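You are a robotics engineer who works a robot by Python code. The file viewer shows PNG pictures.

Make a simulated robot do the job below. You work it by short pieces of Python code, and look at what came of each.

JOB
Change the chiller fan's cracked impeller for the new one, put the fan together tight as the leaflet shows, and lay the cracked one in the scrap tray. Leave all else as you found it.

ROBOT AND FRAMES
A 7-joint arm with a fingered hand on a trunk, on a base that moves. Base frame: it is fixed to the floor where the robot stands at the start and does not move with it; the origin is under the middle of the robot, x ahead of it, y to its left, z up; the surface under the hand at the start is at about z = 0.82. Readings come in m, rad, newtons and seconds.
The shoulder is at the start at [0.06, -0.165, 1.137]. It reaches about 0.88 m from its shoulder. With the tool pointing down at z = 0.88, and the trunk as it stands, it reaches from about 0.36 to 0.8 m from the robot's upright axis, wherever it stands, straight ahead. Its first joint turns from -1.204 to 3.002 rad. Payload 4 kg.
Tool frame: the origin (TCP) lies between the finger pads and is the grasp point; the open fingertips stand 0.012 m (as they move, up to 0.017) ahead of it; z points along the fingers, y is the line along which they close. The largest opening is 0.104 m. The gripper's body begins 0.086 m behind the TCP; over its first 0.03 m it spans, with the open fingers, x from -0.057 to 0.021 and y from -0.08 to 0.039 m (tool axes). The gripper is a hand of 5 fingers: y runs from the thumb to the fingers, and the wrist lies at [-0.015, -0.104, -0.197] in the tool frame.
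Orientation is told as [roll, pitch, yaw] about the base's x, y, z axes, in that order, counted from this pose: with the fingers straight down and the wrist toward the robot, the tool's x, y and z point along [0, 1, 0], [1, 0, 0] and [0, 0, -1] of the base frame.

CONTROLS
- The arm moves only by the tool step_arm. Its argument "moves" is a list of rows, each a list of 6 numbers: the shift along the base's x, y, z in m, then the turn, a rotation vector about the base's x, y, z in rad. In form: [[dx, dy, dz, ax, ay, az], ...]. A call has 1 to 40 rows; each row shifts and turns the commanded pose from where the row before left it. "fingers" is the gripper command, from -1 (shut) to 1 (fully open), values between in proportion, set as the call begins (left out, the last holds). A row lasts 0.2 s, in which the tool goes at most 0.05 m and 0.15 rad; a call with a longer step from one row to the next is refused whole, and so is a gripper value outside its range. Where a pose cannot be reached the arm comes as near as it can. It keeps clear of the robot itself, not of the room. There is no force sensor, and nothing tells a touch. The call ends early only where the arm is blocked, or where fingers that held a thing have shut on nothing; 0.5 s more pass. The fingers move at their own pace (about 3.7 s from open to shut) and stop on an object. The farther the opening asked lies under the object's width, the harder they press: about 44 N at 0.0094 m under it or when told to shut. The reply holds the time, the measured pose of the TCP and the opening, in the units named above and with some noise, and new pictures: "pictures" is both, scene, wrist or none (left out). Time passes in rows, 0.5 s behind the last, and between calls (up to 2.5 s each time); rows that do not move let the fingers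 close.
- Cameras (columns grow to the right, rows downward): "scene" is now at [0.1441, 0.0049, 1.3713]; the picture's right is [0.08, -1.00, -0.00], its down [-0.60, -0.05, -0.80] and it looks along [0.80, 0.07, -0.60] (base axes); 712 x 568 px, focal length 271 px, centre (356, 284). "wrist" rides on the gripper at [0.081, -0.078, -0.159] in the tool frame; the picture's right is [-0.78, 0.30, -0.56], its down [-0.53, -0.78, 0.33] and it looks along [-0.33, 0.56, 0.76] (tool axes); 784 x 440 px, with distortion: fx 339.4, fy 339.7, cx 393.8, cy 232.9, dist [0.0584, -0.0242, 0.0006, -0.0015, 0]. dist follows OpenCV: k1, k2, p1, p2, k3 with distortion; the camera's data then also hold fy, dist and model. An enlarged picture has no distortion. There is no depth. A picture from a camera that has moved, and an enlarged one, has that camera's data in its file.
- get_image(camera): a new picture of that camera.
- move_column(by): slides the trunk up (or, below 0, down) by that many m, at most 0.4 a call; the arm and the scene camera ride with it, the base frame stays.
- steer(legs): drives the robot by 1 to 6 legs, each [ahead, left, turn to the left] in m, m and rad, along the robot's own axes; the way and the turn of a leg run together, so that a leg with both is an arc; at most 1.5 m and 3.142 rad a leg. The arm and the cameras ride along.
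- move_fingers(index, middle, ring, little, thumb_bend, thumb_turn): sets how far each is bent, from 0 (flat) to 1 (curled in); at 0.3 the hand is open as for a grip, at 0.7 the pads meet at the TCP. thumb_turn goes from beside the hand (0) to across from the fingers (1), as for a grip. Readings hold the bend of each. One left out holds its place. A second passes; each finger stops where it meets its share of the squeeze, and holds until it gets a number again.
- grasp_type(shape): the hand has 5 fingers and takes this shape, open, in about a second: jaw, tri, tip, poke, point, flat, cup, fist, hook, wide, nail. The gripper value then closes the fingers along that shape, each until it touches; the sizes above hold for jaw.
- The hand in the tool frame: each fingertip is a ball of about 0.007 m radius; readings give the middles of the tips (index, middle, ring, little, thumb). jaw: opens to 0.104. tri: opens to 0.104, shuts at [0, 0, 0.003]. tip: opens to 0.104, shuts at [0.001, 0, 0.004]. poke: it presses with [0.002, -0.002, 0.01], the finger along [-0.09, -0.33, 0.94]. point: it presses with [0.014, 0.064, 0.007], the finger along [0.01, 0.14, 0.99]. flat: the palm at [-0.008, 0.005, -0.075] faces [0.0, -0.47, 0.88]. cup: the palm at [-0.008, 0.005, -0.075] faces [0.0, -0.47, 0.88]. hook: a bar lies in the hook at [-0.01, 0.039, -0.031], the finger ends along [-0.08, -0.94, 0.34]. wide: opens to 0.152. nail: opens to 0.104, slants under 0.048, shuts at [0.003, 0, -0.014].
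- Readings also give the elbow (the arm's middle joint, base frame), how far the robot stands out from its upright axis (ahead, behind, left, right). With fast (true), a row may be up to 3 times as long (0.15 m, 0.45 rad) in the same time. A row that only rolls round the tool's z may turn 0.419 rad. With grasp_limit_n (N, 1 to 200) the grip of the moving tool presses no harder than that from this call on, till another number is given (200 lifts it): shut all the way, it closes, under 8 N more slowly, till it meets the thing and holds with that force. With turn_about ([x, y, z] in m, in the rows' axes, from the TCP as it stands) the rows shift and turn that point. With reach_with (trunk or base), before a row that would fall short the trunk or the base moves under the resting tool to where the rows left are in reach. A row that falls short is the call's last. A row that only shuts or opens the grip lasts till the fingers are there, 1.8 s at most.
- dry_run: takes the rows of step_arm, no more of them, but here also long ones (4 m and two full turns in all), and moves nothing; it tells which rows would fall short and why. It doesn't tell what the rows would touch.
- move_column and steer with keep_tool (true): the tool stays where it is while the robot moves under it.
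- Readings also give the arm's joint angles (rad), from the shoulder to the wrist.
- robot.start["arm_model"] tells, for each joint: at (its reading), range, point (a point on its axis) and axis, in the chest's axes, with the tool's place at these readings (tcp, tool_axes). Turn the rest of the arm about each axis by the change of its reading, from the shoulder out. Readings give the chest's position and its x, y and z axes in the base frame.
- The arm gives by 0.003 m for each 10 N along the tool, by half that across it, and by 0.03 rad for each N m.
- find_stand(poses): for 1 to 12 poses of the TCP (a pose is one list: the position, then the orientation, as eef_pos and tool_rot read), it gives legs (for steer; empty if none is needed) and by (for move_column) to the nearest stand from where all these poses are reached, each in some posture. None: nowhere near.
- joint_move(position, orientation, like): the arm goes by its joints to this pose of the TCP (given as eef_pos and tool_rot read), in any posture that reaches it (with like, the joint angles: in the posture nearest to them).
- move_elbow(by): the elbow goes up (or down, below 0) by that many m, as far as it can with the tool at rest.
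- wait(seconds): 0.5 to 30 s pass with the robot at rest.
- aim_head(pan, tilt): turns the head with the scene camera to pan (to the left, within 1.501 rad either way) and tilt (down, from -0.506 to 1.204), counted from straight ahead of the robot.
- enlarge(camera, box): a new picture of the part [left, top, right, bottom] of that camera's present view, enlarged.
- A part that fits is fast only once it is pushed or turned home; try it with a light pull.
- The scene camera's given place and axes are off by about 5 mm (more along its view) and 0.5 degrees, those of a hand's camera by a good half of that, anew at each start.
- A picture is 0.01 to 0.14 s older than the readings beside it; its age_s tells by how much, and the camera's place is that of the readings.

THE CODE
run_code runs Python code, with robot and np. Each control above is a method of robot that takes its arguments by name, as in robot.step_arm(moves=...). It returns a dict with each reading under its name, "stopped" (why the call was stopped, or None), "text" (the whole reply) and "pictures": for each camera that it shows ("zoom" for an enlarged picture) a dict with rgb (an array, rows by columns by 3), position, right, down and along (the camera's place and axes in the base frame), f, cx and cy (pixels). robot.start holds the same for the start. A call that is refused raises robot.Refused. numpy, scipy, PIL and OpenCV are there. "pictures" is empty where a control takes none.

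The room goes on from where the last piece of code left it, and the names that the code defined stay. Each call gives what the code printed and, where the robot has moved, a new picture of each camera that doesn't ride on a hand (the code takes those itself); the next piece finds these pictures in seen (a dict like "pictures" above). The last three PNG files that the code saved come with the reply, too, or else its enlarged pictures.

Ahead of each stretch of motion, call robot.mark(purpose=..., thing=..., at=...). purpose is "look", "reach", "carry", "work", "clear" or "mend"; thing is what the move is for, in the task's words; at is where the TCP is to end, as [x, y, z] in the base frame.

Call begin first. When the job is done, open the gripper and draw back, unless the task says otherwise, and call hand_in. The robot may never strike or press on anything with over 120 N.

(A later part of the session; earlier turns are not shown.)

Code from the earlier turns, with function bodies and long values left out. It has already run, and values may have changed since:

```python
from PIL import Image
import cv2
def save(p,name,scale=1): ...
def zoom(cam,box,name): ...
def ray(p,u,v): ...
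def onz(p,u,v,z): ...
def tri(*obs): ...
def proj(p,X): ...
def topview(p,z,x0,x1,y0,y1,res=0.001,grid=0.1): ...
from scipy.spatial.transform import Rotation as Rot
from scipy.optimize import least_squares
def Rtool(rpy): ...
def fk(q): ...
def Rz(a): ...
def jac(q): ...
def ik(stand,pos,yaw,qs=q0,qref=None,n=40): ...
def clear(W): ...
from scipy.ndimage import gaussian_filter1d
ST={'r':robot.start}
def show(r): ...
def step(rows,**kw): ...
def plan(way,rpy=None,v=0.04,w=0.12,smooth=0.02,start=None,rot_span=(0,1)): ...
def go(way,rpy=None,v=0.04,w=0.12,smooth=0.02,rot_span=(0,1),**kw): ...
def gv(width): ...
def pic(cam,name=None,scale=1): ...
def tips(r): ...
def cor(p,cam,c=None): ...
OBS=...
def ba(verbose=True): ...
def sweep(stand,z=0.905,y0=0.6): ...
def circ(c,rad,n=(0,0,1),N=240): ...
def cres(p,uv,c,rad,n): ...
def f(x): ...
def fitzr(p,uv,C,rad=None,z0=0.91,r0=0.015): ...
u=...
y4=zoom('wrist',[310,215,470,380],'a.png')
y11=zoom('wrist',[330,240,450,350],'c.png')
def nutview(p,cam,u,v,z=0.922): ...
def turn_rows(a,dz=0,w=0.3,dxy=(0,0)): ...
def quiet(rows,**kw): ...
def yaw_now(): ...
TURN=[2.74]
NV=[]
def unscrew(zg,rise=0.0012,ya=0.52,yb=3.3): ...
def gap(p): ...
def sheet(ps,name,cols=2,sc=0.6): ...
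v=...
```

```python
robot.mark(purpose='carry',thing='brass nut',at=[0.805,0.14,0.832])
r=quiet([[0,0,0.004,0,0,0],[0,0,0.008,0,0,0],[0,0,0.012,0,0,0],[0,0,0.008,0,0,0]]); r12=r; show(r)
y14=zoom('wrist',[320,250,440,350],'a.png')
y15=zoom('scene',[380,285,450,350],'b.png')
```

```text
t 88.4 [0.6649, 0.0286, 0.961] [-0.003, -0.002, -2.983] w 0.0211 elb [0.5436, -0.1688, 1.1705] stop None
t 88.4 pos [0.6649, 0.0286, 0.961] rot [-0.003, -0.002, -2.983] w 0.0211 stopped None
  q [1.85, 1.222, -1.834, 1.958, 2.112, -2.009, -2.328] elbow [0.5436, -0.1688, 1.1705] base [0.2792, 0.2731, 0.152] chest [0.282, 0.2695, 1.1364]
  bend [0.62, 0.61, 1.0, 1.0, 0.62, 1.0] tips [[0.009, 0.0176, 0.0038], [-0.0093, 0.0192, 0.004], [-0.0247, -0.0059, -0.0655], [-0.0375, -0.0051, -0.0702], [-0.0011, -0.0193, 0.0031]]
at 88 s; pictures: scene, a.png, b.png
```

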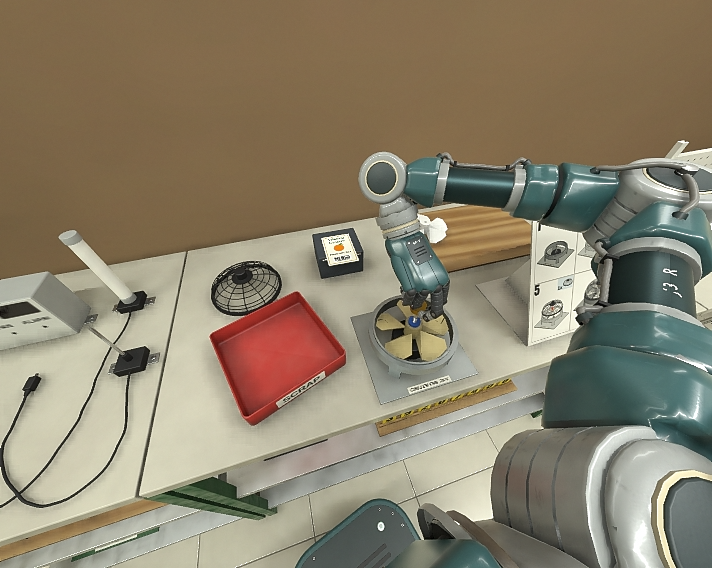

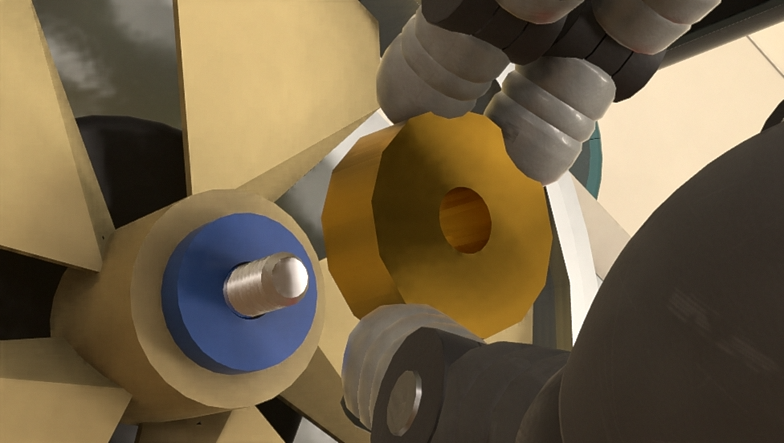

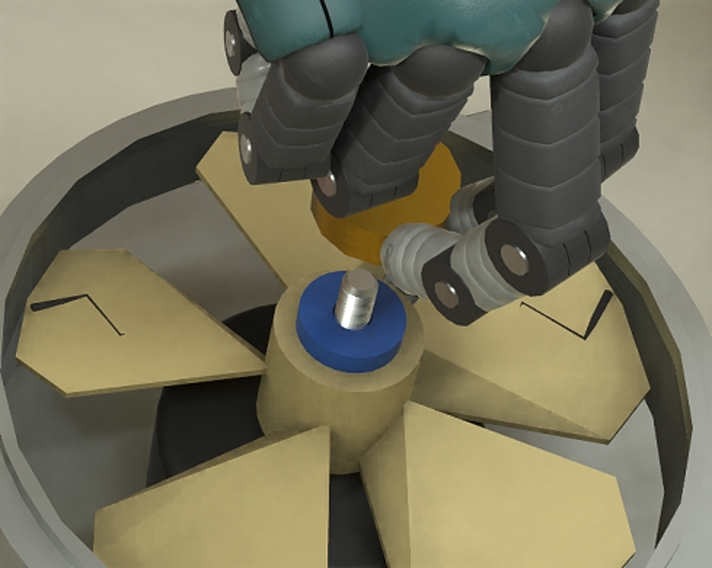

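```python
OBS['shaft']+=[('w',y14,289,277),('s',y15,361,280),('w',y4,353.5,240.5),('w',y11,414,247.5)]
OBS['nut']+=[('w',y4,357,240)]
PT=ba(False);N=PT['shaft']
def fitpose(views,rad,c0,centers=(),n0=(0,0)):
    def f(x):
        n=np.array([x[3],x[4],1]);n/=np.linalg.norm(n);out=[]
        for v in views:
            p,uv=v[:2];dz=v[2] if len(v)>2 else 0;rr=v[3] if len(v)>3 else rad
            out+=cres(p,uv,x[:3]+n*dz,rr,n)
        for p,u,v in centers:
            o,d=ray(p,u,v);e=(x[:3]-o)-d*((x[:3]-o)@d);out+=list(e)
        return np.array(out)*1000
    s=least_squares(f,[*c0,*n0],x_scale=[.001,.001,.001,.05,.05]);return s.x,np.abs(s.fun).max()
p=cor(y14,'w')
x,e=fitpose([(p,[(428,111),(384,150),(373,197),(379,252),(403,297),(520,313),(544,280),(552,236)]),(p,[(330,172),(321,218),(328,270),(350,312)],-0.011)],0.015,r12['eef_pos'],[(p,465,220)])
print(x,e,'rel',x[:3]-r12['eef_pos'])
print('spacer top',fitzr(p,[(177,285),(242,213),(317,296),(252,373),(192,238),(297,238),(200,348),(300,350)],N))
print('spacer bottom',fitzr(p,[(162,292),(170,250),(175,338)],N,0.012))
print('hub top',fitzr(p,[(131,285),(150,225),(222,189),(326,305),(245,406),(165,370)],N))
p=cor(y15,'s')
print('spacer top',fitzr(p,[(298,312),(407,317),(350,359),(315,345),(390,347),(318,280)],N))
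print('spacer bottom',fitzr(p,[(347,373),(310,356),(385,361)],N,0.012))
print('hub top',fitzr(p,[(272,322),(345,391),(295,370),(400,372),(424,335)],N))
```

```text
{'w': array([-0.0011, -0.0027, -0.003 ,  0.0022, -0.0073, -0.0033]), 's': array([-0.0077,  0.0021,  0.0113,  0.0093, -0.0092,  0.0069])} [0.0006 0.0006 0.001  0.0021 0.002  0.0015 0.0014 0.0013 0.0008 0.0021
 0.0021 0.0017] 42.645281955225215
pFL [0.574  0.1423 0.8208] [0.0005 0.0004 0.0011]
pBR [ 0.7601 -0.0875  0.8225] [0.0016 0.001  0.0024]
pFR [ 0.5528 -0.0656  0.8207] [0.0008 0.0007 0.0018]
pBL [0.782  0.1202 0.8223] [0.0011 0.0005 0.0018]
disc [0.666  0.0277 0.9274] [0.0007 0.0004 0.0013]
board [ 0.8236 -0.0981  0.8292] [0.003  0.0012 0.0035]
lFL [0.9022 0.1302 0.8905] [0.0055 0.0012 0.0044]
lBL [1.0096 0.1135 0.8956] [0.009  0.0013 0.0055]
lFR [0.8914 0.0539 0.8906] [0.0053 0.0007 0.0044]
lBR [1.0073 0.038  0.8907] [0.0081 0.001  0.0051]
orange [0.9576 0.0838 0.8914] [0.007  0.0009 0.0048]
nut [0.6654 0.028  0.921 ] [0.0006 0.0004 0.001 ]
shaft [0.666  0.0275 0.918 ] [0.0002 0.0002 0.0007]
lab [0.5795 0.0826 0.8248] [0.0005 0.0004 0.0012]
new [ 1.0018 -0.2207  0.8621] [0.0019 0.0014 0.002 ]
[ 0.6634  0.0299  0.9603 -0.0367  0.0952] 0.5567472863818608 rel [-0.0015  0.0013 -0.0007]
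spacer top (array([0.9051, 0.0122]), np.float64(0.0006958509054328706))
spacer bottom (array([0.8558, 0.015 ]), np.float64(0.004717485527864246))
hub top (array([0.8996, 0.0169]), np.float64(0.0005489936663358522))
spacer top (array([0.9038, 0.012 ]), np.float64(0.0008196872843770648))
spacer bottom (array([0.8986, 0.015 ]), np.float64(0.00046523117868361996))
hub top (array([0.8987, 0.0169]), np.float64(0.0012100308203889902))
at 88 s; pictures: none, as the robot has not moved
```

```python
def path(way,yaw=None,v=0.035,w=0.3,smooth=0.012,span=(0,1),tilt=None):
    r=ST['r']; p0=np.array(r['eef_pos']); a=0 if yaw is None else yaw-yaw_now()
    W=np.vstack([p0,np.atleast_2d(way)]); L=np.r_[0,np.cumsum(np.linalg.norm(np.diff(W,axis=0),axis=1))]+np.arange(len(W))*1e-9
    M=600; s=np.linspace(0,L[-1],M); P=np.stack([np.interp(s,L,W[:,k]) for k in range(3)],1)
    if len(W)>2 and smooth:
        Pp=np.vstack([2*P[0]-P[:0:-1],P,2*P[-1]-P[-2::-1]]); P=gaussian_filter1d(Pp,smooth/L[-1]*M,axis=0)[M-1:2*M-1]
    for n in range(1,200):
        vel=np.minimum(1,np.minimum(np.arange(n)+0.7,n-np.arange(n)-0.5)/2.7); u=np.r_[0,np.cumsum(vel)]/vel.sum()
        Q=np.stack([np.interp(u,np.linspace(0,1,M),P[:,k]) for k in range(3)],1)
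        ur=np.clip((u-span[0])/(span[1]-span[0]),0,1)
        rows=np.c_[np.diff(Q,axis=0),np.outer(np.diff(ur),[0,0,a])]
        if np.linalg.norm(rows[:,:3],axis=1).max()<=v and np.abs(rows[:,5]).max()<=w: break
    if tilt is not None:
        Rend=Rot.from_rotvec([0,0,a])*Rot.from_euler('xyz',r['tool_rot'])
        e=(Rot.from_rotvec([tilt[0],tilt[1],0])*Rot.from_rotvec([0,0,yaw_now()+a])*Rend.inv()).as_rotvec()
        k=np.nonzero((np.abs(rows[:,5])<0.12)&(np.cumsum(np.abs(rows[:,5]))>=0.9*abs(a)))[0]
        if len(k): rows[k[0],3:5]+=e[:2]
    return rows
rows=path([[0.805,0.14,0.945],[0.805,0.14,0.834]],0.3,span=(0,0.7),tilt=(0,0))
print(len(rows),robot.dry_run(moves=rows.tolist())['text'])
r=quiet(rows); r13=r; show(r)
y16=zoom('wrist',[320,250,440,350],'a.png')
u,v=proj(cor(pic('scene'),'s'),r['eef_pos'])[0]
y17=zoom('scene',[u-40,v-45,u+40,v+25],'b.png')
```

```text
17 every row is in reach
fingertips at the last pose, as now bent (base frame): [[0.818, 0.153, 0.829], [0.825, 0.137, 0.829], [0.807, 0.114, 0.899], [0.809, 0.102, 0.903], [0.786, 0.133, 0.83]]
Traceback (most recent call last):
  File "code32", line 21, in <module>
    r=quiet(rows); r13=r; show(r)
  File "code27", line 2, in quiet
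    r=robot.step_arm(moves=[[float(x) for x in a] for a in rows],**kw); ST['r']=r
Refused: row 2 steps farther than a row can; nothing moved
at 88 s; pictures: scene
```

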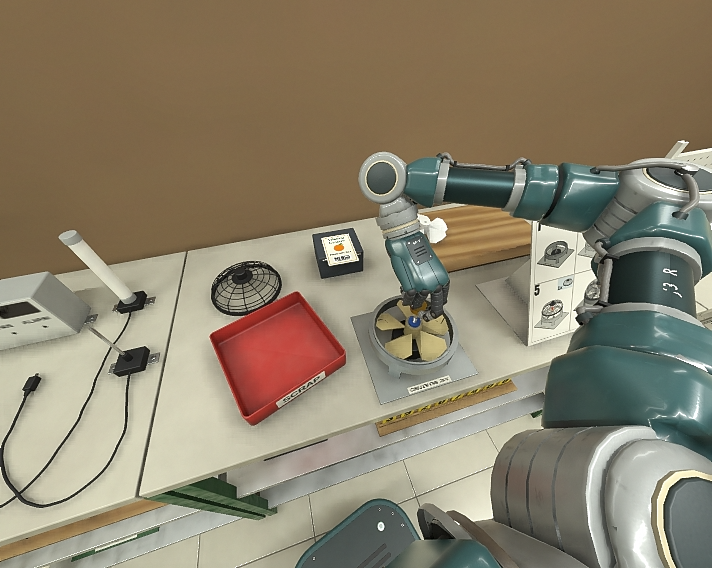

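```python
path.__defaults__=(None,0.035,0.147,0.012,(0,1),None)
rows=path([[0.805,0.14,0.945],[0.805,0.14,0.834]],0.3,span=(0,0.72),tilt=(0,0))
print(len(rows))
r=quiet(rows); r13=r; show(r)
def szoom(X,name,h=35,up=0):
    u,v=proj(cor(pic('scene'),'s'),X)[0]; return zoom('scene',[float(u-h*1.2),float(v-h-up),float(u+h*1.2),float(v+h-up)],name)
y16=zoom('wrist',[320,250,440,350],'a.png')
y17=szoom(r['eef_pos'],'b.png')
y18=szoom([N[0],N[1],0.905],'c.png',18)
```

```text
31
t 95.1 [0.8024, 0.1407, 0.8354] [0.002, -0.002, 0.303] w 0.0215 elb [0.5555, -0.1603, 1.141] stop None
t 95.1 pos [0.8024, 0.1407, 0.8354] rot [0.002, -0.002, 0.303] w 0.0215 stopped None
  q [1.663, 1.189, -2.032, 2.126, 0.777, -0.855, 1.133] elbow [0.5555, -0.1603, 1.141] base [0.2793, 0.2731, 0.152] chest [0.2824, 0.2699, 1.1375]
  bend [0.62, 0.62, 1.0, 1.0, 0.62, 1.0] tips [[0.0093, 0.0177, 0.0038], [-0.0092, 0.0183, 0.0042], [-0.0247, -0.0059, -0.0655], [-0.0375, -0.0051, -0.0702], [-0.0002, -0.0191, 0.0034]]
at 95 s; pictures: scene, a.png, b.png, c.png
```

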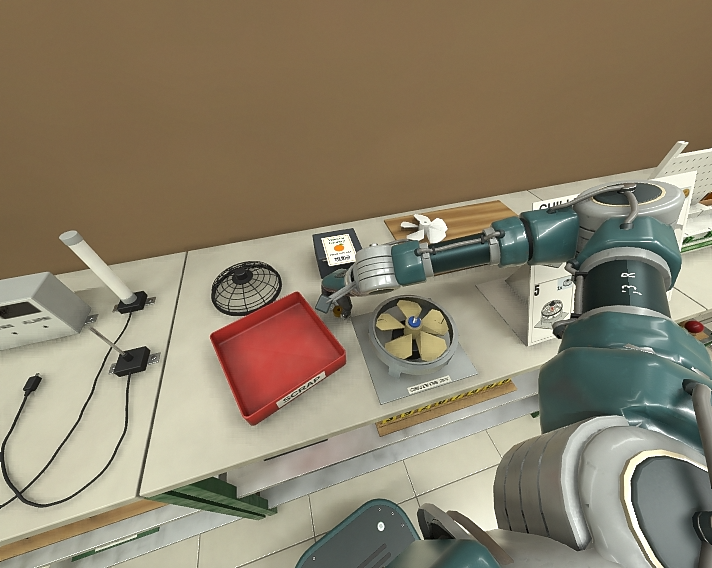

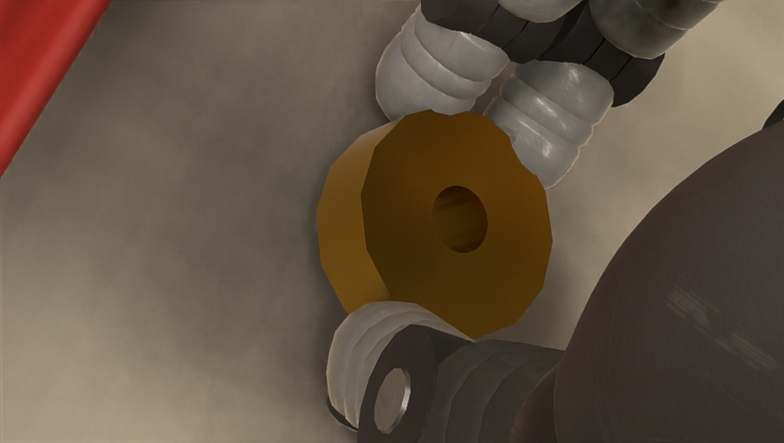

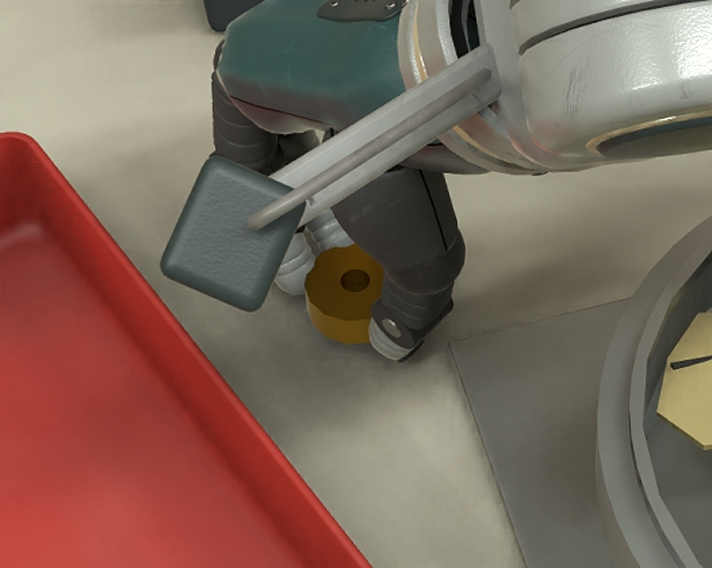

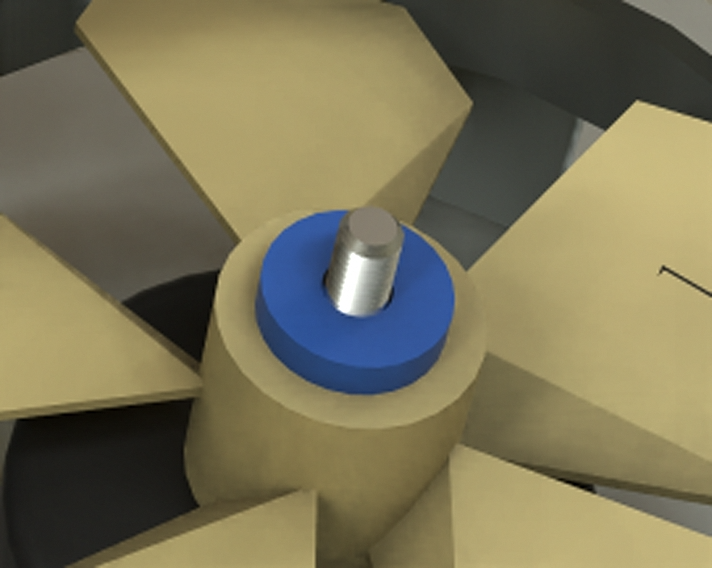

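```python
robot.mark(purpose='clear',thing='brass nut',at=[0.79,0.13,0.93])
p=np.array(ST['r']['eef_pos'])
r=quiet(np.vstack([np.zeros(6),path([[p[0],p[1],0.91],[0.78,0.122,0.94]],0.38,span=(0.6,1))]),fingers=gv(0.042))
y19=szoom([0.803,0.14,0.83],'c.png',18)
robot.mark(purpose='reach',thing='blue spacer',at=[N[0],N[1],0.90])
r=robot.grasp_type(shape='nail');ST['r']=r;show(r)
r=quiet(path([[N[0]+0.0015,N[1]-0.002,0.958],[N[0]+0.0015,N[1]-0.002,0.93]],0.75,v=0.025,span=(0,0.8),tilt=(0,0)),fingers=gv(0.033),grasp_limit_n=200); r14=r; show(r)
y20=zoom('wrist',[320,240,450,360],'a.png')
y21=szoom([N[0],N[1],0.92],'b.png',25)
```

```text
t 98.0 [0.7808, 0.1228, 0.9378] [0.0, -0.003, 0.378] w 0.0417 elb [0.5048, -0.189, 1.1648] stop None
t 98.9 pos [0.7808, 0.1228, 0.9378] rot [0.0, -0.003, 0.376] w 0.0928 stopped None
  q [1.908, 1.347, -1.948, 2.239, 1.143, -0.997, 0.806] elbow [0.5048, -0.189, 1.1648] base [0.2793, 0.2731, 0.152] chest [0.2826, 0.2695, 1.138]
  bend [0.31, 0.92, 0.95, 0.97, 0.33, 0.98] tips [[-0.0001, 0.0576, 0.0024], [-0.0077, -0.0041, -0.0445], [-0.0251, -0.0069, -0.0557], [-0.0372, -0.007, -0.0624], [0.0, -0.0591, 0.0014]]
t 102.1 [0.6671, 0.0218, 0.9299] [0.004, 0.001, 0.754] w 0.0331 elb [0.3269, -0.2154, 1.089] stop None
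t 102.1 pos [0.6671, 0.0218, 0.9299] rot [0.004, 0.001, 0.754] w 0.0331 stopped None
  q [2.004, 1.934, -1.939, 2.342, 1.609, -1.072, -0.192] elbow [0.3269, -0.2154, 1.089] base [0.2793, 0.2731, 0.152] chest [0.2823, 0.269, 1.1381]
  bend [0.69, 0.93, 0.95, 0.96, 0.5, 1.0] tips [[0.0017, 0.0238, -0.0142], [-0.0091, -0.0034, -0.0471], [-0.0251, -0.0076, -0.0552], [-0.0362, -0.0075, -0.0624], [0.0008, -0.0245, -0.0152]]
at 102 s; pictures: scene, c.png, a.png, b.png
```

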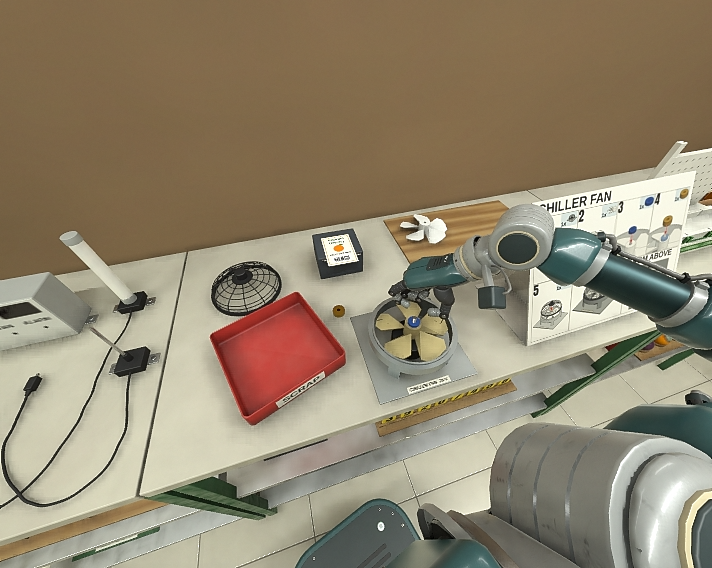

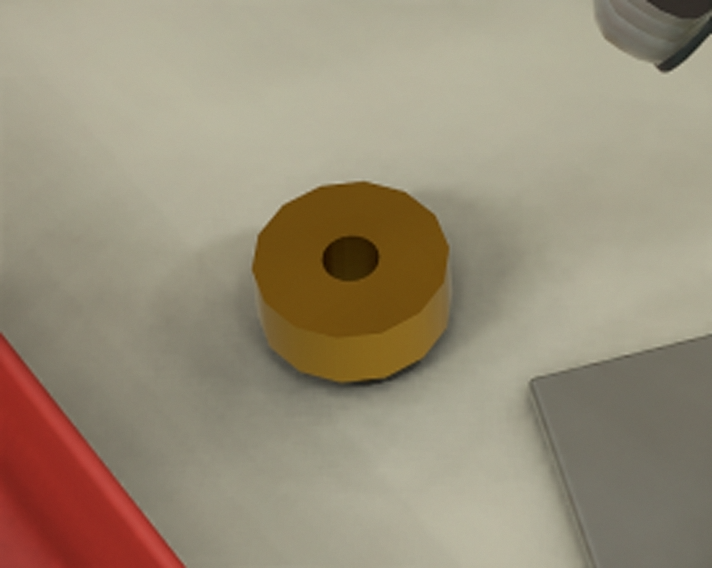

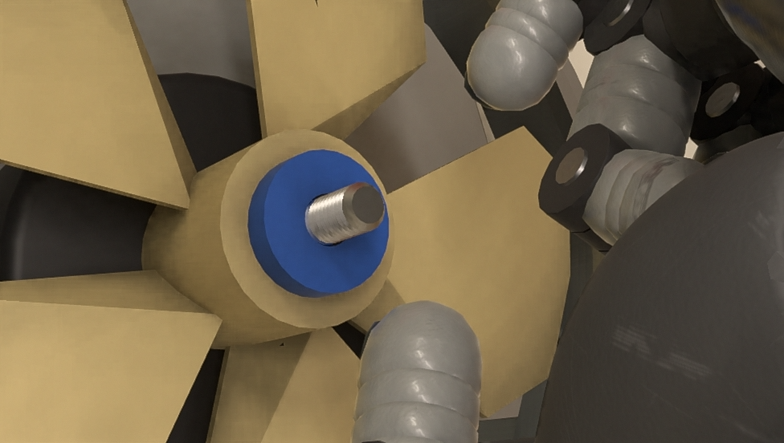

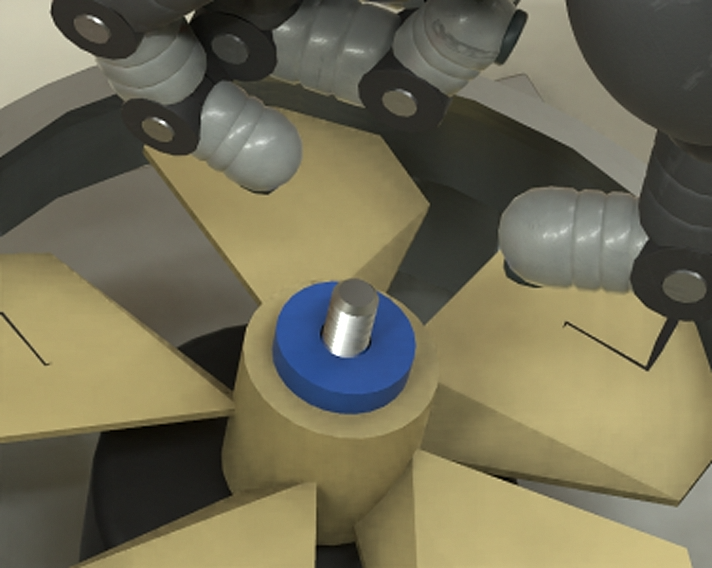

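```python
T=tips(r14)
y22=szoom((T[0]+T[4])/2,'a.png',16)
y23=zoom('wrist',[355,245,435,345],'b.png')
print(T[[0,4]]);print(proj(cor(y22,'s'),T[[0,4]]),proj(cor(y23,'w'),T[[0,4]]))
print(proj(cor(y20,'w'),N),proj(cor(y21,'s'),N))
print(tri((cor(y20,'w'),368,205),(cor(y21,'s'),357,294)))
```

```text
[[0.6833 0.0393 0.9441]
 [0.6487 0.0056 0.9451]]
[[155.8458 226.0219]
 [561.8141 343.6679]] [[490.6285  67.8093]
 [386.0288 427.3945]]
[[363.3269 215.4947]] [[354.229  290.3998]]
(array([0.6641, 0.0289, 0.9215]), [0.0009, 0.0009])
at 102 s; pictures: a.png, b.png
```

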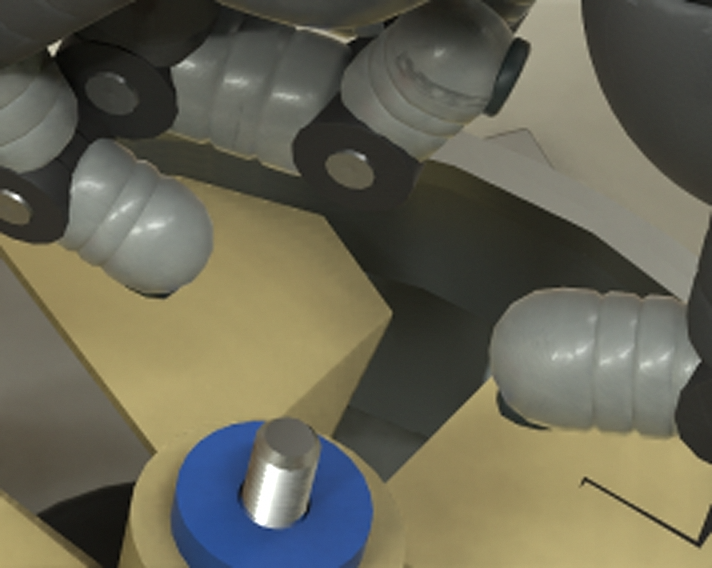

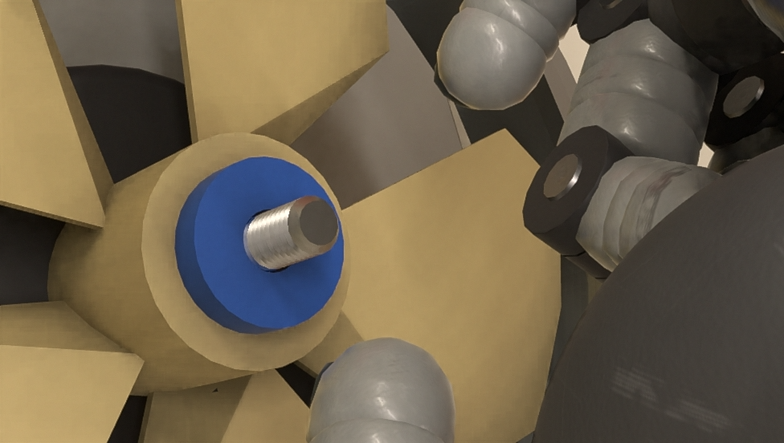

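```python
pw,ps=cor(y23,'w'),cor(y22,'s');Rt=Rtool(r14['tool_rot']);P=np.array(r14['eef_pos'])
for n,a,b in [('thumb ball',(384,405),(560,358)),('thumb nail',(322,372),(512,418)),('index ball',(489,58),(157,236)),('index nail',(439,75),(160,297)),('shaft',(318,223),(292,441)),('spacer top',(269,243),(276,497))]:
    X,e=tri((pw,*a),(ps,*b));print(n,X,e,(X-P)@Rt)
X=tri((pw,318,223),(ps,292,441))[0]
for p,uv,n in [(pw,[(194,235),(260,157),(344,243),(276,329),(215,175),(325,185),(215,295),(328,302)],'sp top'),(pw,[(141,240),(232,133),(252,371),(165,165),(175,330),(325,338)],'hub top')]:
    o,d=ray(p,318,223);C=o+d*((X-o)@d);print(n,C,fitzr(p,uv,C))
print(fitzr(pw,[(176,235),(184,283)],C,0.012,z0=0.9))
```

```text
thumb ball [0.6462 0.0086 0.9486] [0.001, 0.001] [ 0.0048 -0.0243 -0.0187]
thumb nail [0.6457 0.0135 0.94  ] [0.0008, 0.0008] [ 0.0086 -0.0213 -0.01  ]
index ball [0.6814 0.0406 0.9459] [0.0006, 0.0006] [ 0.004   0.0233 -0.016 ]
index nail [0.6782 0.0411 0.9388] [0.0009, 0.0009] [ 0.0065  0.0213 -0.0089]
shaft [0.6638 0.029  0.9217] [0.001, 0.001] [0.0075 0.0025 0.0082]
spacer top [0.6642 0.0287 0.9087] [0.0005, 0.0005] [0.0069 0.0026 0.0212]
sp top [0.6646 0.0289 0.9222] (array([0.9099, 0.0118]), np.float64(0.00034665074927436))
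hub top [0.6646 0.0289 0.9222] (array([0.9039, 0.0167]), np.float64(0.00036175497115930114))
(array([0.9046, 0.015 ]), np.float64(2.8849690015745125e-05))
at 102 s; pictures: none, as the robot has not moved
```

```python
xt=Rt[:,0]
tl=-0.03*xt   # lowers the thumb side a little
print(np.cross(tl,-0.024*Rt[:,1]))
rows=np.array([[0.0003,0.0018,-0.006,*(tl/2)],[0.0003,0.002,-0.011,*(tl/2)],[0,0,-0.009,0,0,0],[0,0,-0.005,0,0,0],[0,0,-0.003,0,0,0]])
r=quiet(rows,fingers=gv(0.029)); r15=r; show(r)
y24=szoom([N[0],N[1],0.908],'a.png',16)
y25=zoom('wrist',[365,250,445,340],'b.png')
```

```text
[-0.      0.     -0.0007]
t 103.4 [0.6691, 0.0271, 0.897] [0.0, -0.026, 0.755] w 0.0296 elb [0.3189, -0.2158, 1.0932] stop None
t 103.4 pos [0.6691, 0.0271, 0.897] rot [0.0, -0.026, 0.755] w 0.0296 stopped None
  q [1.948, 1.948, -2.033, 2.34, 1.532, -0.929, -0.222] elbow [0.3189, -0.2158, 1.0932] base [0.2793, 0.2731, 0.152] chest [0.2822, 0.269, 1.1381]
  bend [0.71, 0.93, 0.95, 0.96, 0.5, 1.0] tips [[0.0019, 0.0223, -0.0141], [-0.0091, -0.0034, -0.0471], [-0.0251, -0.0076, -0.0552], [-0.0362, -0.0075, -0.0624], [0.0023, -0.0226, -0.0146]]
at 103 s; pictures: scene, a.png, b.png
```

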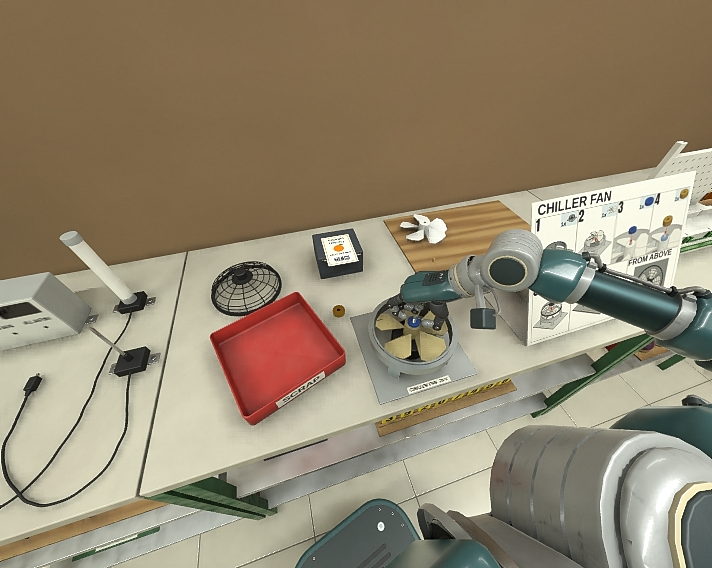

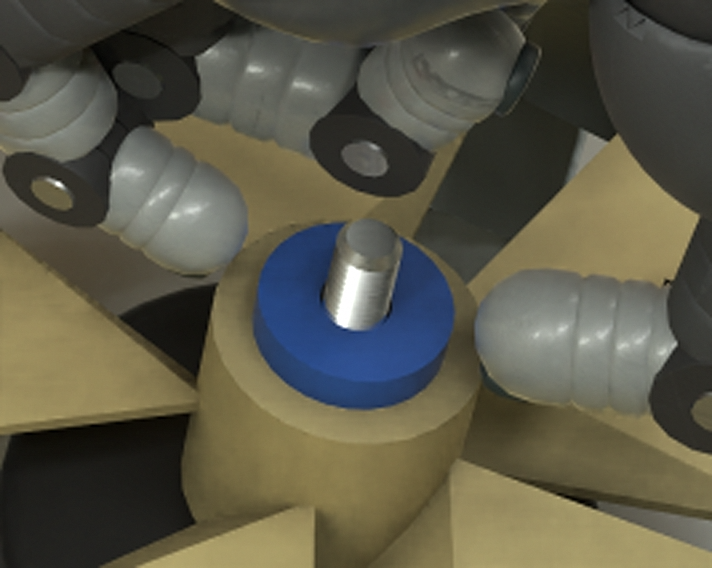

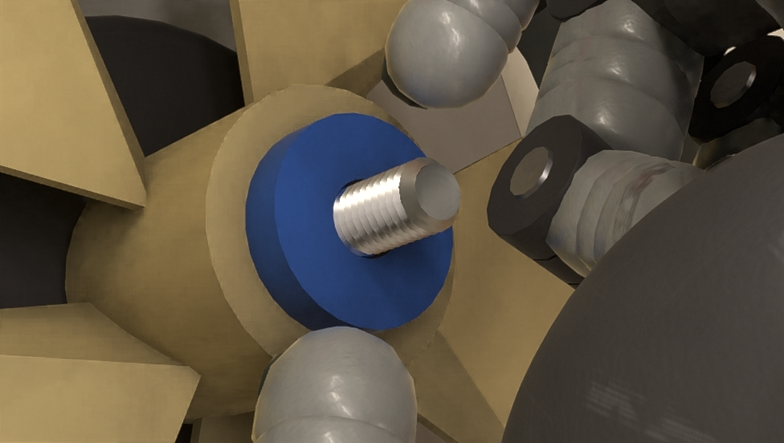

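```python
pw,ps=cor(y25,'w'),cor(y24,'s');Rt=Rtool([0,0,r15['tool_rot'][2]]);P=np.array(r15['eef_pos'])
S,_=tri((pw,365,222),(ps,357,302))
for n,a,b in [('thumb ball',(343,398),(540,334)),('index ball',(443,52),(194,222)),('shaft',(437,191),(371,240)),('spacer top',(365,222),(357,302)),('hub top',(330,222),(347,330))]:
    X,e=tri((pw,*a),(ps,*b));print(n,X,e,(X-S)@Rt)
print(tips(r15)[[0,4]])
```

```text
thumb ball [0.6486 0.0131 0.9126] [0.0005, 0.0005] [ 0.0002 -0.0218 -0.0065]
index ball [0.6806 0.0423 0.9107] [0.0002, 0.0002] [-0.0005  0.0215 -0.0046]
shaft [0.6644 0.0283 0.9196] [0.0002, 0.0002] [ 0.0004  0.0001 -0.0135]
spacer top [0.6646 0.0279 0.9061] [0.0001, 0.0001] [0. 0. 0.]
hub top [0.6637 0.0292 0.9019] [0.0001, 0.0001] [0.0016 0.0002 0.0042]
[[0.6838 0.0435 0.9117]
 [0.6508 0.013  0.911 ]]
at 103 s; pictures: none, as the robot has not moved
```

```python
r=quiet([[0,0,-0.003,0,0,0]])
r=quiet([[0]*6],fingers=-1,grasp_limit_n=5); r16=r; show(r)
y26=zoom('wrist',[365,250,445,340],'a.png')
robot.mark(purpose='carry',thing='blue spacer',at=[0.82,0.085,0.818])
r=quiet([[0,0,0.003,0,0,0],[0,0,0.004,0,0,0]]); r17=r; show(r)
y27=szoom([N[0],N[1],0.908],'b.png',16)
y28=zoom('wrist',[365,250,445,340],'c.png')
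```

```text
t 103.9 [0.6688, 0.0262, 0.8927] [0.0, -0.026, 0.753] w 0.0296 elb [0.3181, -0.2151, 1.0902] stop None
t 105.2 [0.669, 0.0263, 0.8932] [0.0, -0.026, 0.753] w 0.019 elb [0.3181, -0.2151, 1.0902] stop None
t 105.2 pos [0.669, 0.0263, 0.8932] rot [0.0, -0.026, 0.753] w 0.019 stopped None
  q [1.944, 1.946, -2.037, 2.34, 1.529, -0.922, -0.222] elbow [0.3181, -0.2151, 1.0902] base [0.2793, 0.2731, 0.152] chest [0.2822, 0.269, 1.1381]
  bend [0.73, 0.96, 0.98, 0.99, 0.5, 1.0] tips [[0.003, 0.016, -0.0138], [-0.0091, -0.0036, -0.0526], [-0.025, -0.007, -0.06], [-0.0364, -0.0077, -0.0666], [0.0024, -0.0179, -0.015]]
t 106.1 [0.6692, 0.0265, 0.8998] [0.0, -0.026, 0.753] w 0.0173 elb [0.3199, -0.2161, 1.0915] stop None
t 106.1 pos [0.6692, 0.0265, 0.8998] rot [0.0, -0.026, 0.753] w 0.0173 stopped None
  q [1.946, 1.944, -2.019, 2.344, 1.538, -0.937, -0.215] elbow [0.3199, -0.2161, 1.0915] base [0.2793, 0.2731, 0.152] chest [0.2824, 0.2689, 1.1381]
  bend [0.73, 1.0, 1.0, 1.0, 0.5, 1.0] tips [[0.0039, 0.0162, -0.0131], [-0.009, -0.0026, -0.057], [-0.025, -0.0057, -0.0646], [-0.0369, -0.0056, -0.069], [0.0035, -0.0175, -0.0156]]
at 106 s; pictures: scene, a.png, b.png, c.png
```

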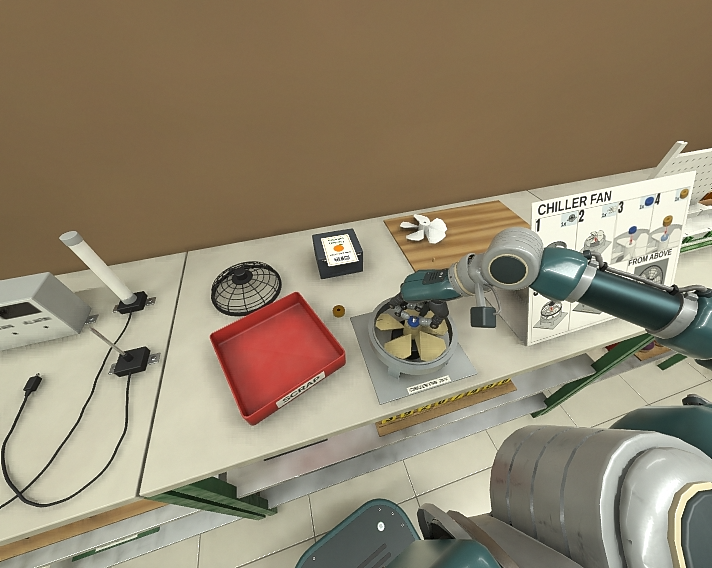

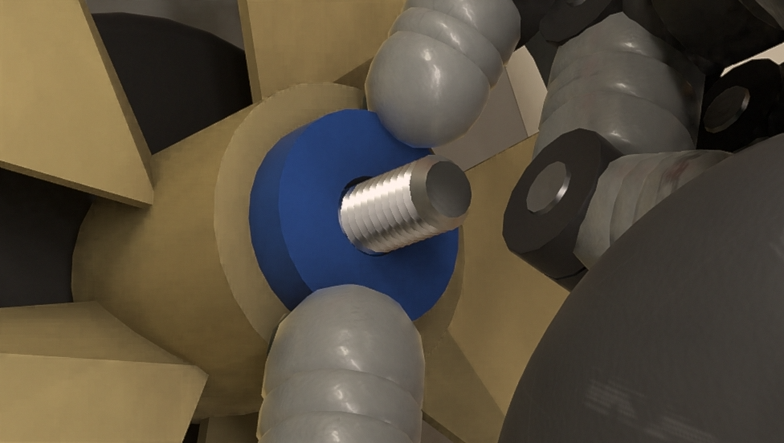

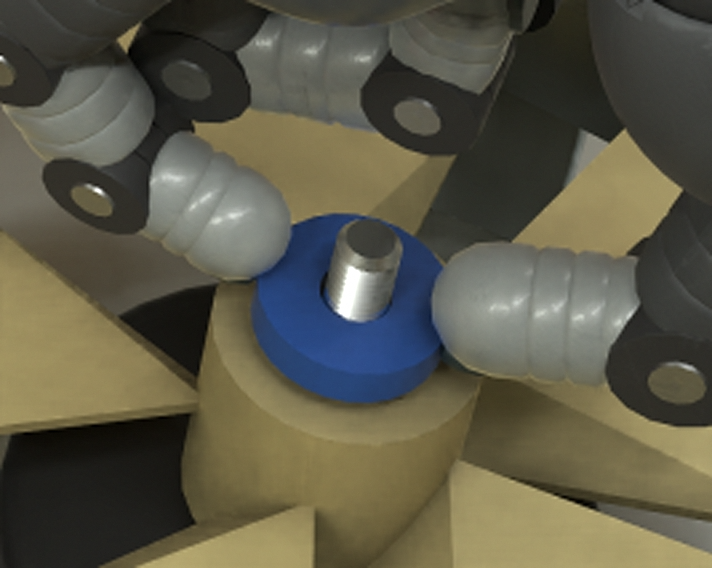

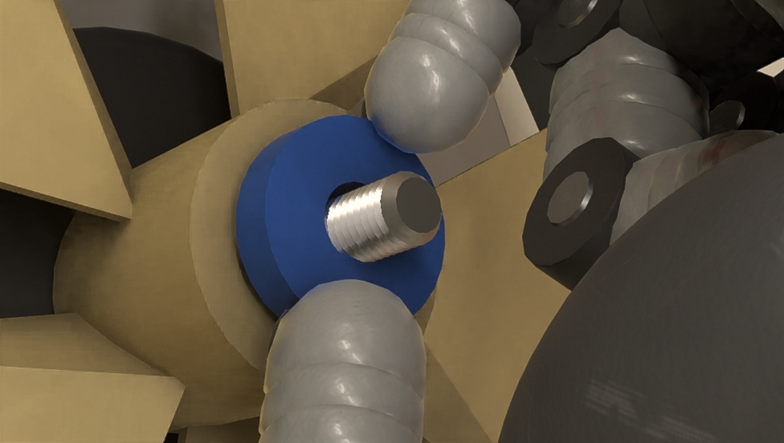

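```python
pw,ps=cor(y28,'w'),cor(y27,'s')
S,_=tri((pw,355,223),(ps,358,293))
for n,a,b in [('thumb ball',(354,351),(497,307)),('index ball',(423,96),(238,229)),('shaft',(418,205),(371,240)),('spacer top',(355,223),(358,293))]:
    X,e=tri((pw,*a),(ps,*b));print(n,X,e,(X-S)@Rt)
x,e=fitpose([(pw,[(265,200),(275,160),(300,128),(345,114),(445,235),(436,280),(275,255),(298,297)]),(ps,[(258,290),(345,213),(300,222),(435,250),(358,374),(290,352),(420,355)])],0.012,S)
print(x,e)
y29=zoom('wrist',[375,265,425,325],'a.png')
```

```text
thumb ball [0.6533 0.0168 0.9155] [0.0011, 0.0011] [-0.0006 -0.0161 -0.0061]
index ball [0.6767 0.0387 0.9135] [0.0009, 0.0009] [-0.0007  0.0159 -0.0041]
shaft [0.6651 0.0278 0.9197] [0.0008, 0.0008] [-0.0007  0.     -0.0103]
spacer top [0.6646 0.0283 0.9094] [0.0006, 0.0006] [0. 0. 0.]
[0.6653 0.0285 0.9089 0.029  0.079 ] 0.913323144234264
at 106 s; pictures: a.png
```

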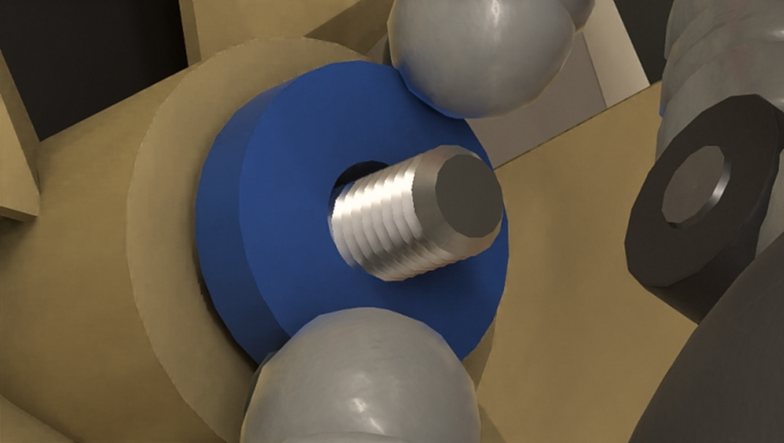

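```python
r=quiet([[0,0,0.0035,0,0,0],[0,0,0.0035,0,0,0]]); r18=r; show(r)
y30=szoom([N[0],N[1],0.908],'b.png',16)
y31=zoom('wrist',[365,250,445,340],'c.png')
```

```text
t 107.0 [0.668, 0.0282, 0.9067] [0.0, -0.026, 0.755] w 0.0173 elb [0.3195, -0.2118, 1.0861] stop None
t 107.0 pos [0.668, 0.0282, 0.9067] rot [0.0, -0.026, 0.755] w 0.0173 stopped None
  q [1.986, 1.95, -2.025, 2.347, 1.548, -0.97, -0.211] elbow [0.3195, -0.2118, 1.0861] base [0.2793, 0.2731, 0.152] chest [0.2823, 0.2688, 1.1384]
  bend [0.73, 1.0, 1.0, 1.0, 0.5, 1.0] tips [[0.0039, 0.0162, -0.0131], [-0.009, -0.0026, -0.057], [-0.025, -0.0057, -0.0646], [-0.0369, -0.0056, -0.069], [0.0035, -0.0175, -0.0156]]
at 107 s; pictures: scene, b.png, c.png
```

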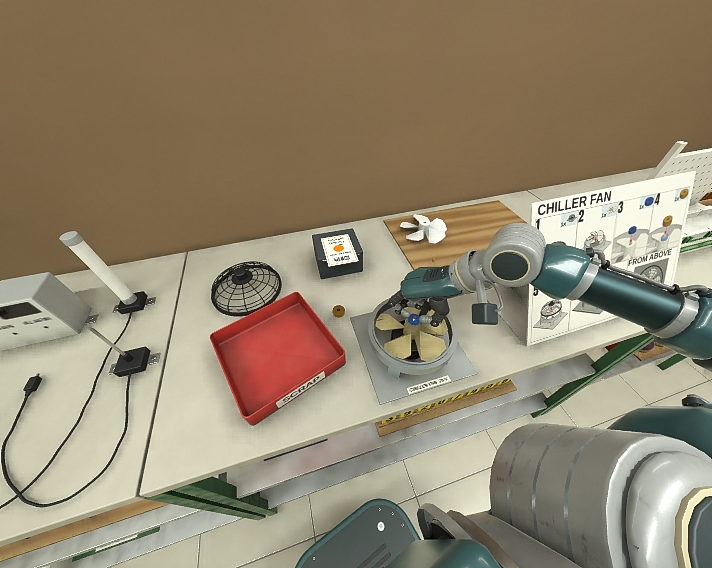

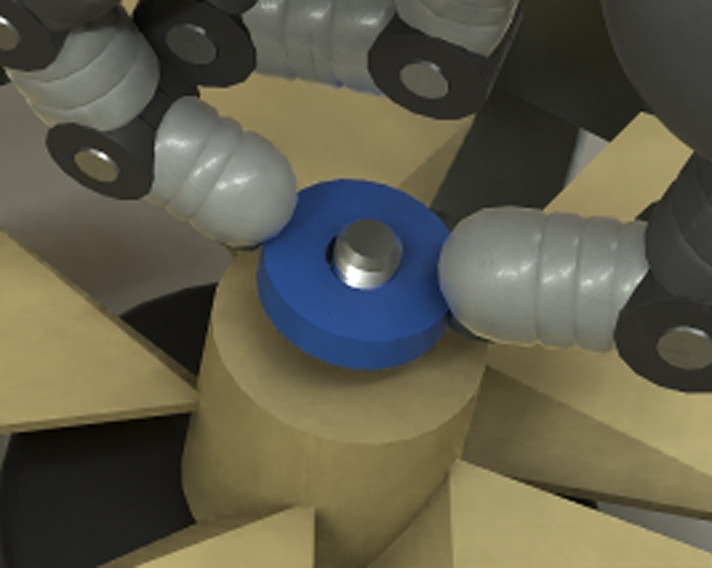

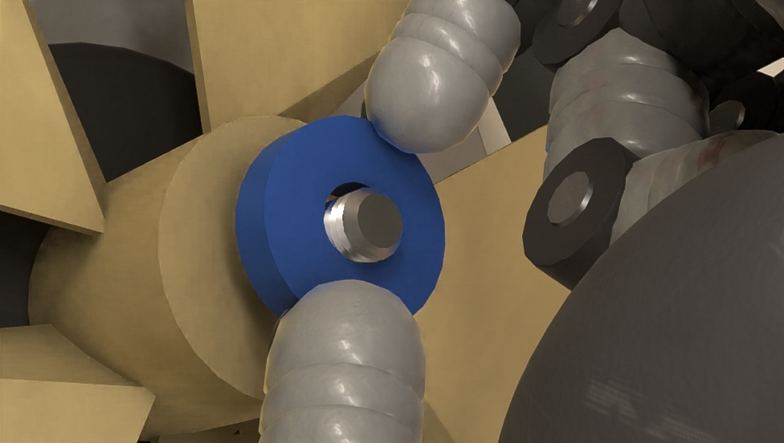

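```python
p=np.array(ST['r']['eef_pos'])
up=np.array([[0,0,0.006,0,0,0],[0,0,0.008,0,0,0],[0,0,0.01,0,0,0]])
keep=ST['r'];ST['r']=dict(keep);ST['r']['eef_pos']=list(p+[0,0,0.024])
rows=path([[p[0]+0.03,p[1]+0.011,0.945],[0.821,0.086,0.93],[0.821,0.086,0.823]],-0.25,v=0.028,span=(0.1,0.68));ST['r']=keep
rows=np.vstack([up,rows,[0,0,-0.004,0,0,0]])
t=robot.dry_run(moves=rows.tolist())['text'];print(len(rows),t)
if t.startswith('every'):
    r=quiet(rows); r19=r; show(r)
    y32=szoom([0.815,0.1,0.83],'a.png',30)
    y33=zoom('wrist',[300,190,470,350],'b.png')
```

```text
19 every row is in reach
fingertips at the last pose, as now bent (base frame): [[0.837, 0.084, 0.832], [0.815, 0.077, 0.876], [0.808, 0.062, 0.883], [0.804, 0.051, 0.888], [0.805, 0.092, 0.833]]
t 111.4 [0.823, 0.0846, 0.8189] [0.004, -0.028, -0.259] w 0.0166 elb [0.5631, -0.1564, 1.1441] stop None
t 111.4 pos [0.823, 0.0846, 0.8189] rot [0.004, -0.028, -0.259] w 0.0166 stopped None
  q [1.686, 1.145, -2.117, 2.094, 0.639, -1.143, 1.696] elbow [0.5631, -0.1564, 1.1441] base [0.2793, 0.2731, 0.152] chest [0.2847, 0.2698, 1.1365]
  bend [0.73, 1.0, 1.0, 1.0, 0.5, 1.0] tips [[0.003, 0.0148, -0.0137], [-0.009, -0.0026, -0.057], [-0.0249, -0.0047, -0.0641], [-0.0369, -0.0056, -0.069], [0.0021, -0.017, -0.0144]]
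at 111 s; pictures: scene, a.png, b.png
```

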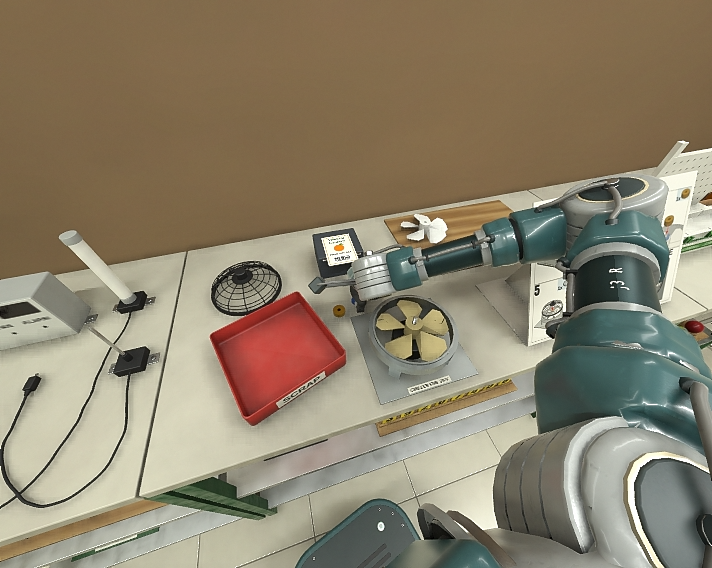

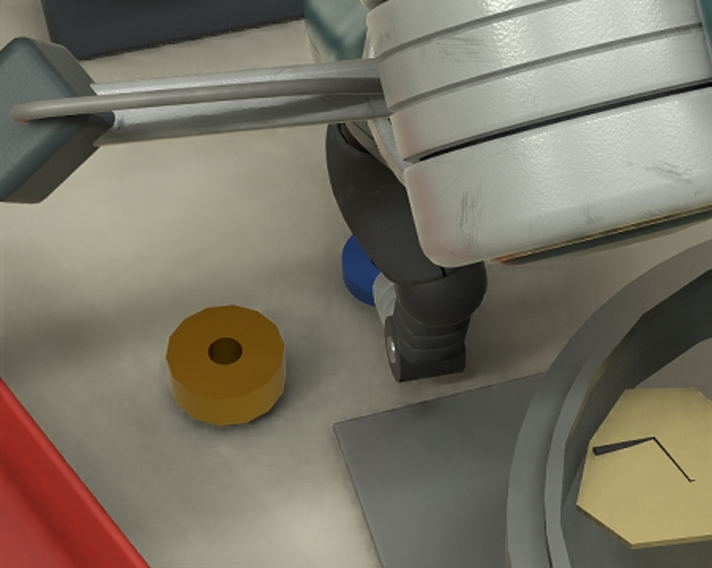

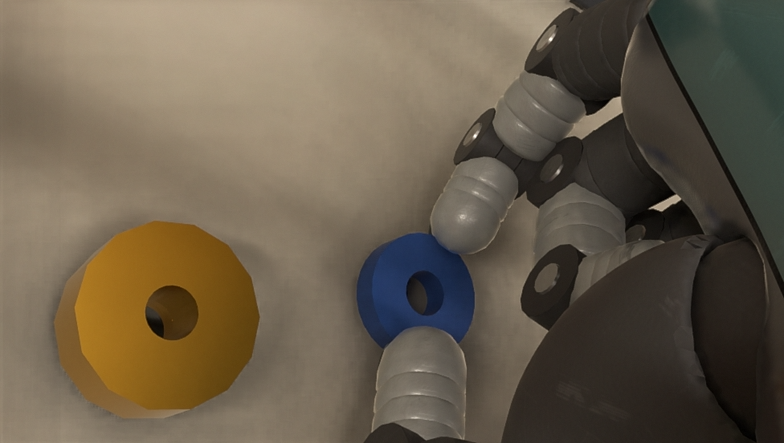

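```python
pw=cor(y33,'w')
x,e=fitpose([(pw,[(156,220),(193,224),(227,244),(252,278),(260,318),(253,358),(226,391),(188,409),(147,409),(110,389),(84,353),(75,308),(87,265),(117,233)])],0.015,[0.803,0.14,0.834],[(pw,172,313)]);print('nut',x,e);NUT=x
print(tri((pw,172,313),(cor(y32,'s'),225,351),(cor(y19,'s'),350,258)))
print(fitzr(pw,[(55,322),(62,362),(86,396),(122,416),(66,281)],x,0.015,z0=0.82))
x,e=fitpose([(pw,[(372,285),(380,256),(418,233),(474,297),(468,326),(380,318),(398,239),(392,336)])],0.012,[0.823,0.085,0.828],[(pw,425,293)]);print('spacer',x,e)
r=quiet([[0,0,-0.0035,0,0,0]]); r20=r
y34=zoom('wrist',[300,190,470,350],'a.png')
robot.mark(purpose='clear',thing='blue spacer',at=[0.80,0.08,0.93])
r=quiet([[0]*6],fingers=gv(0.034)); r21=r
y35=zoom('wrist',[300,190,470,350],'b.png')
y36=szoom([N[0],N[1],0.89],'c.png',42)
```

```text
nut [ 0.8055  0.1404  0.8345  0.0236 -0.0024] 0.17265654840181027
(array([0.8059, 0.1397, 0.8326]), [0.0002, 0.0002, 0.0001])
(array([0.8243, 0.015 ]), np.float64(0.00020879417185971916))
spacer [ 0.8249  0.0865  0.8232 -0.0559  0.0398] 0.16097511383859897
t 111.9 [0.8229, 0.0843, 0.8171] [0.004, -0.03, -0.259] w 0.0166 elb [0.5667, -0.154, 1.1442] stop None
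t 113.4 [0.8221, 0.0847, 0.8149] [0.004, -0.028, -0.259] w 0.034 elb [0.5667, -0.154, 1.1442] stop None
at 113 s; pictures: scene, a.png, b.png, c.png
```

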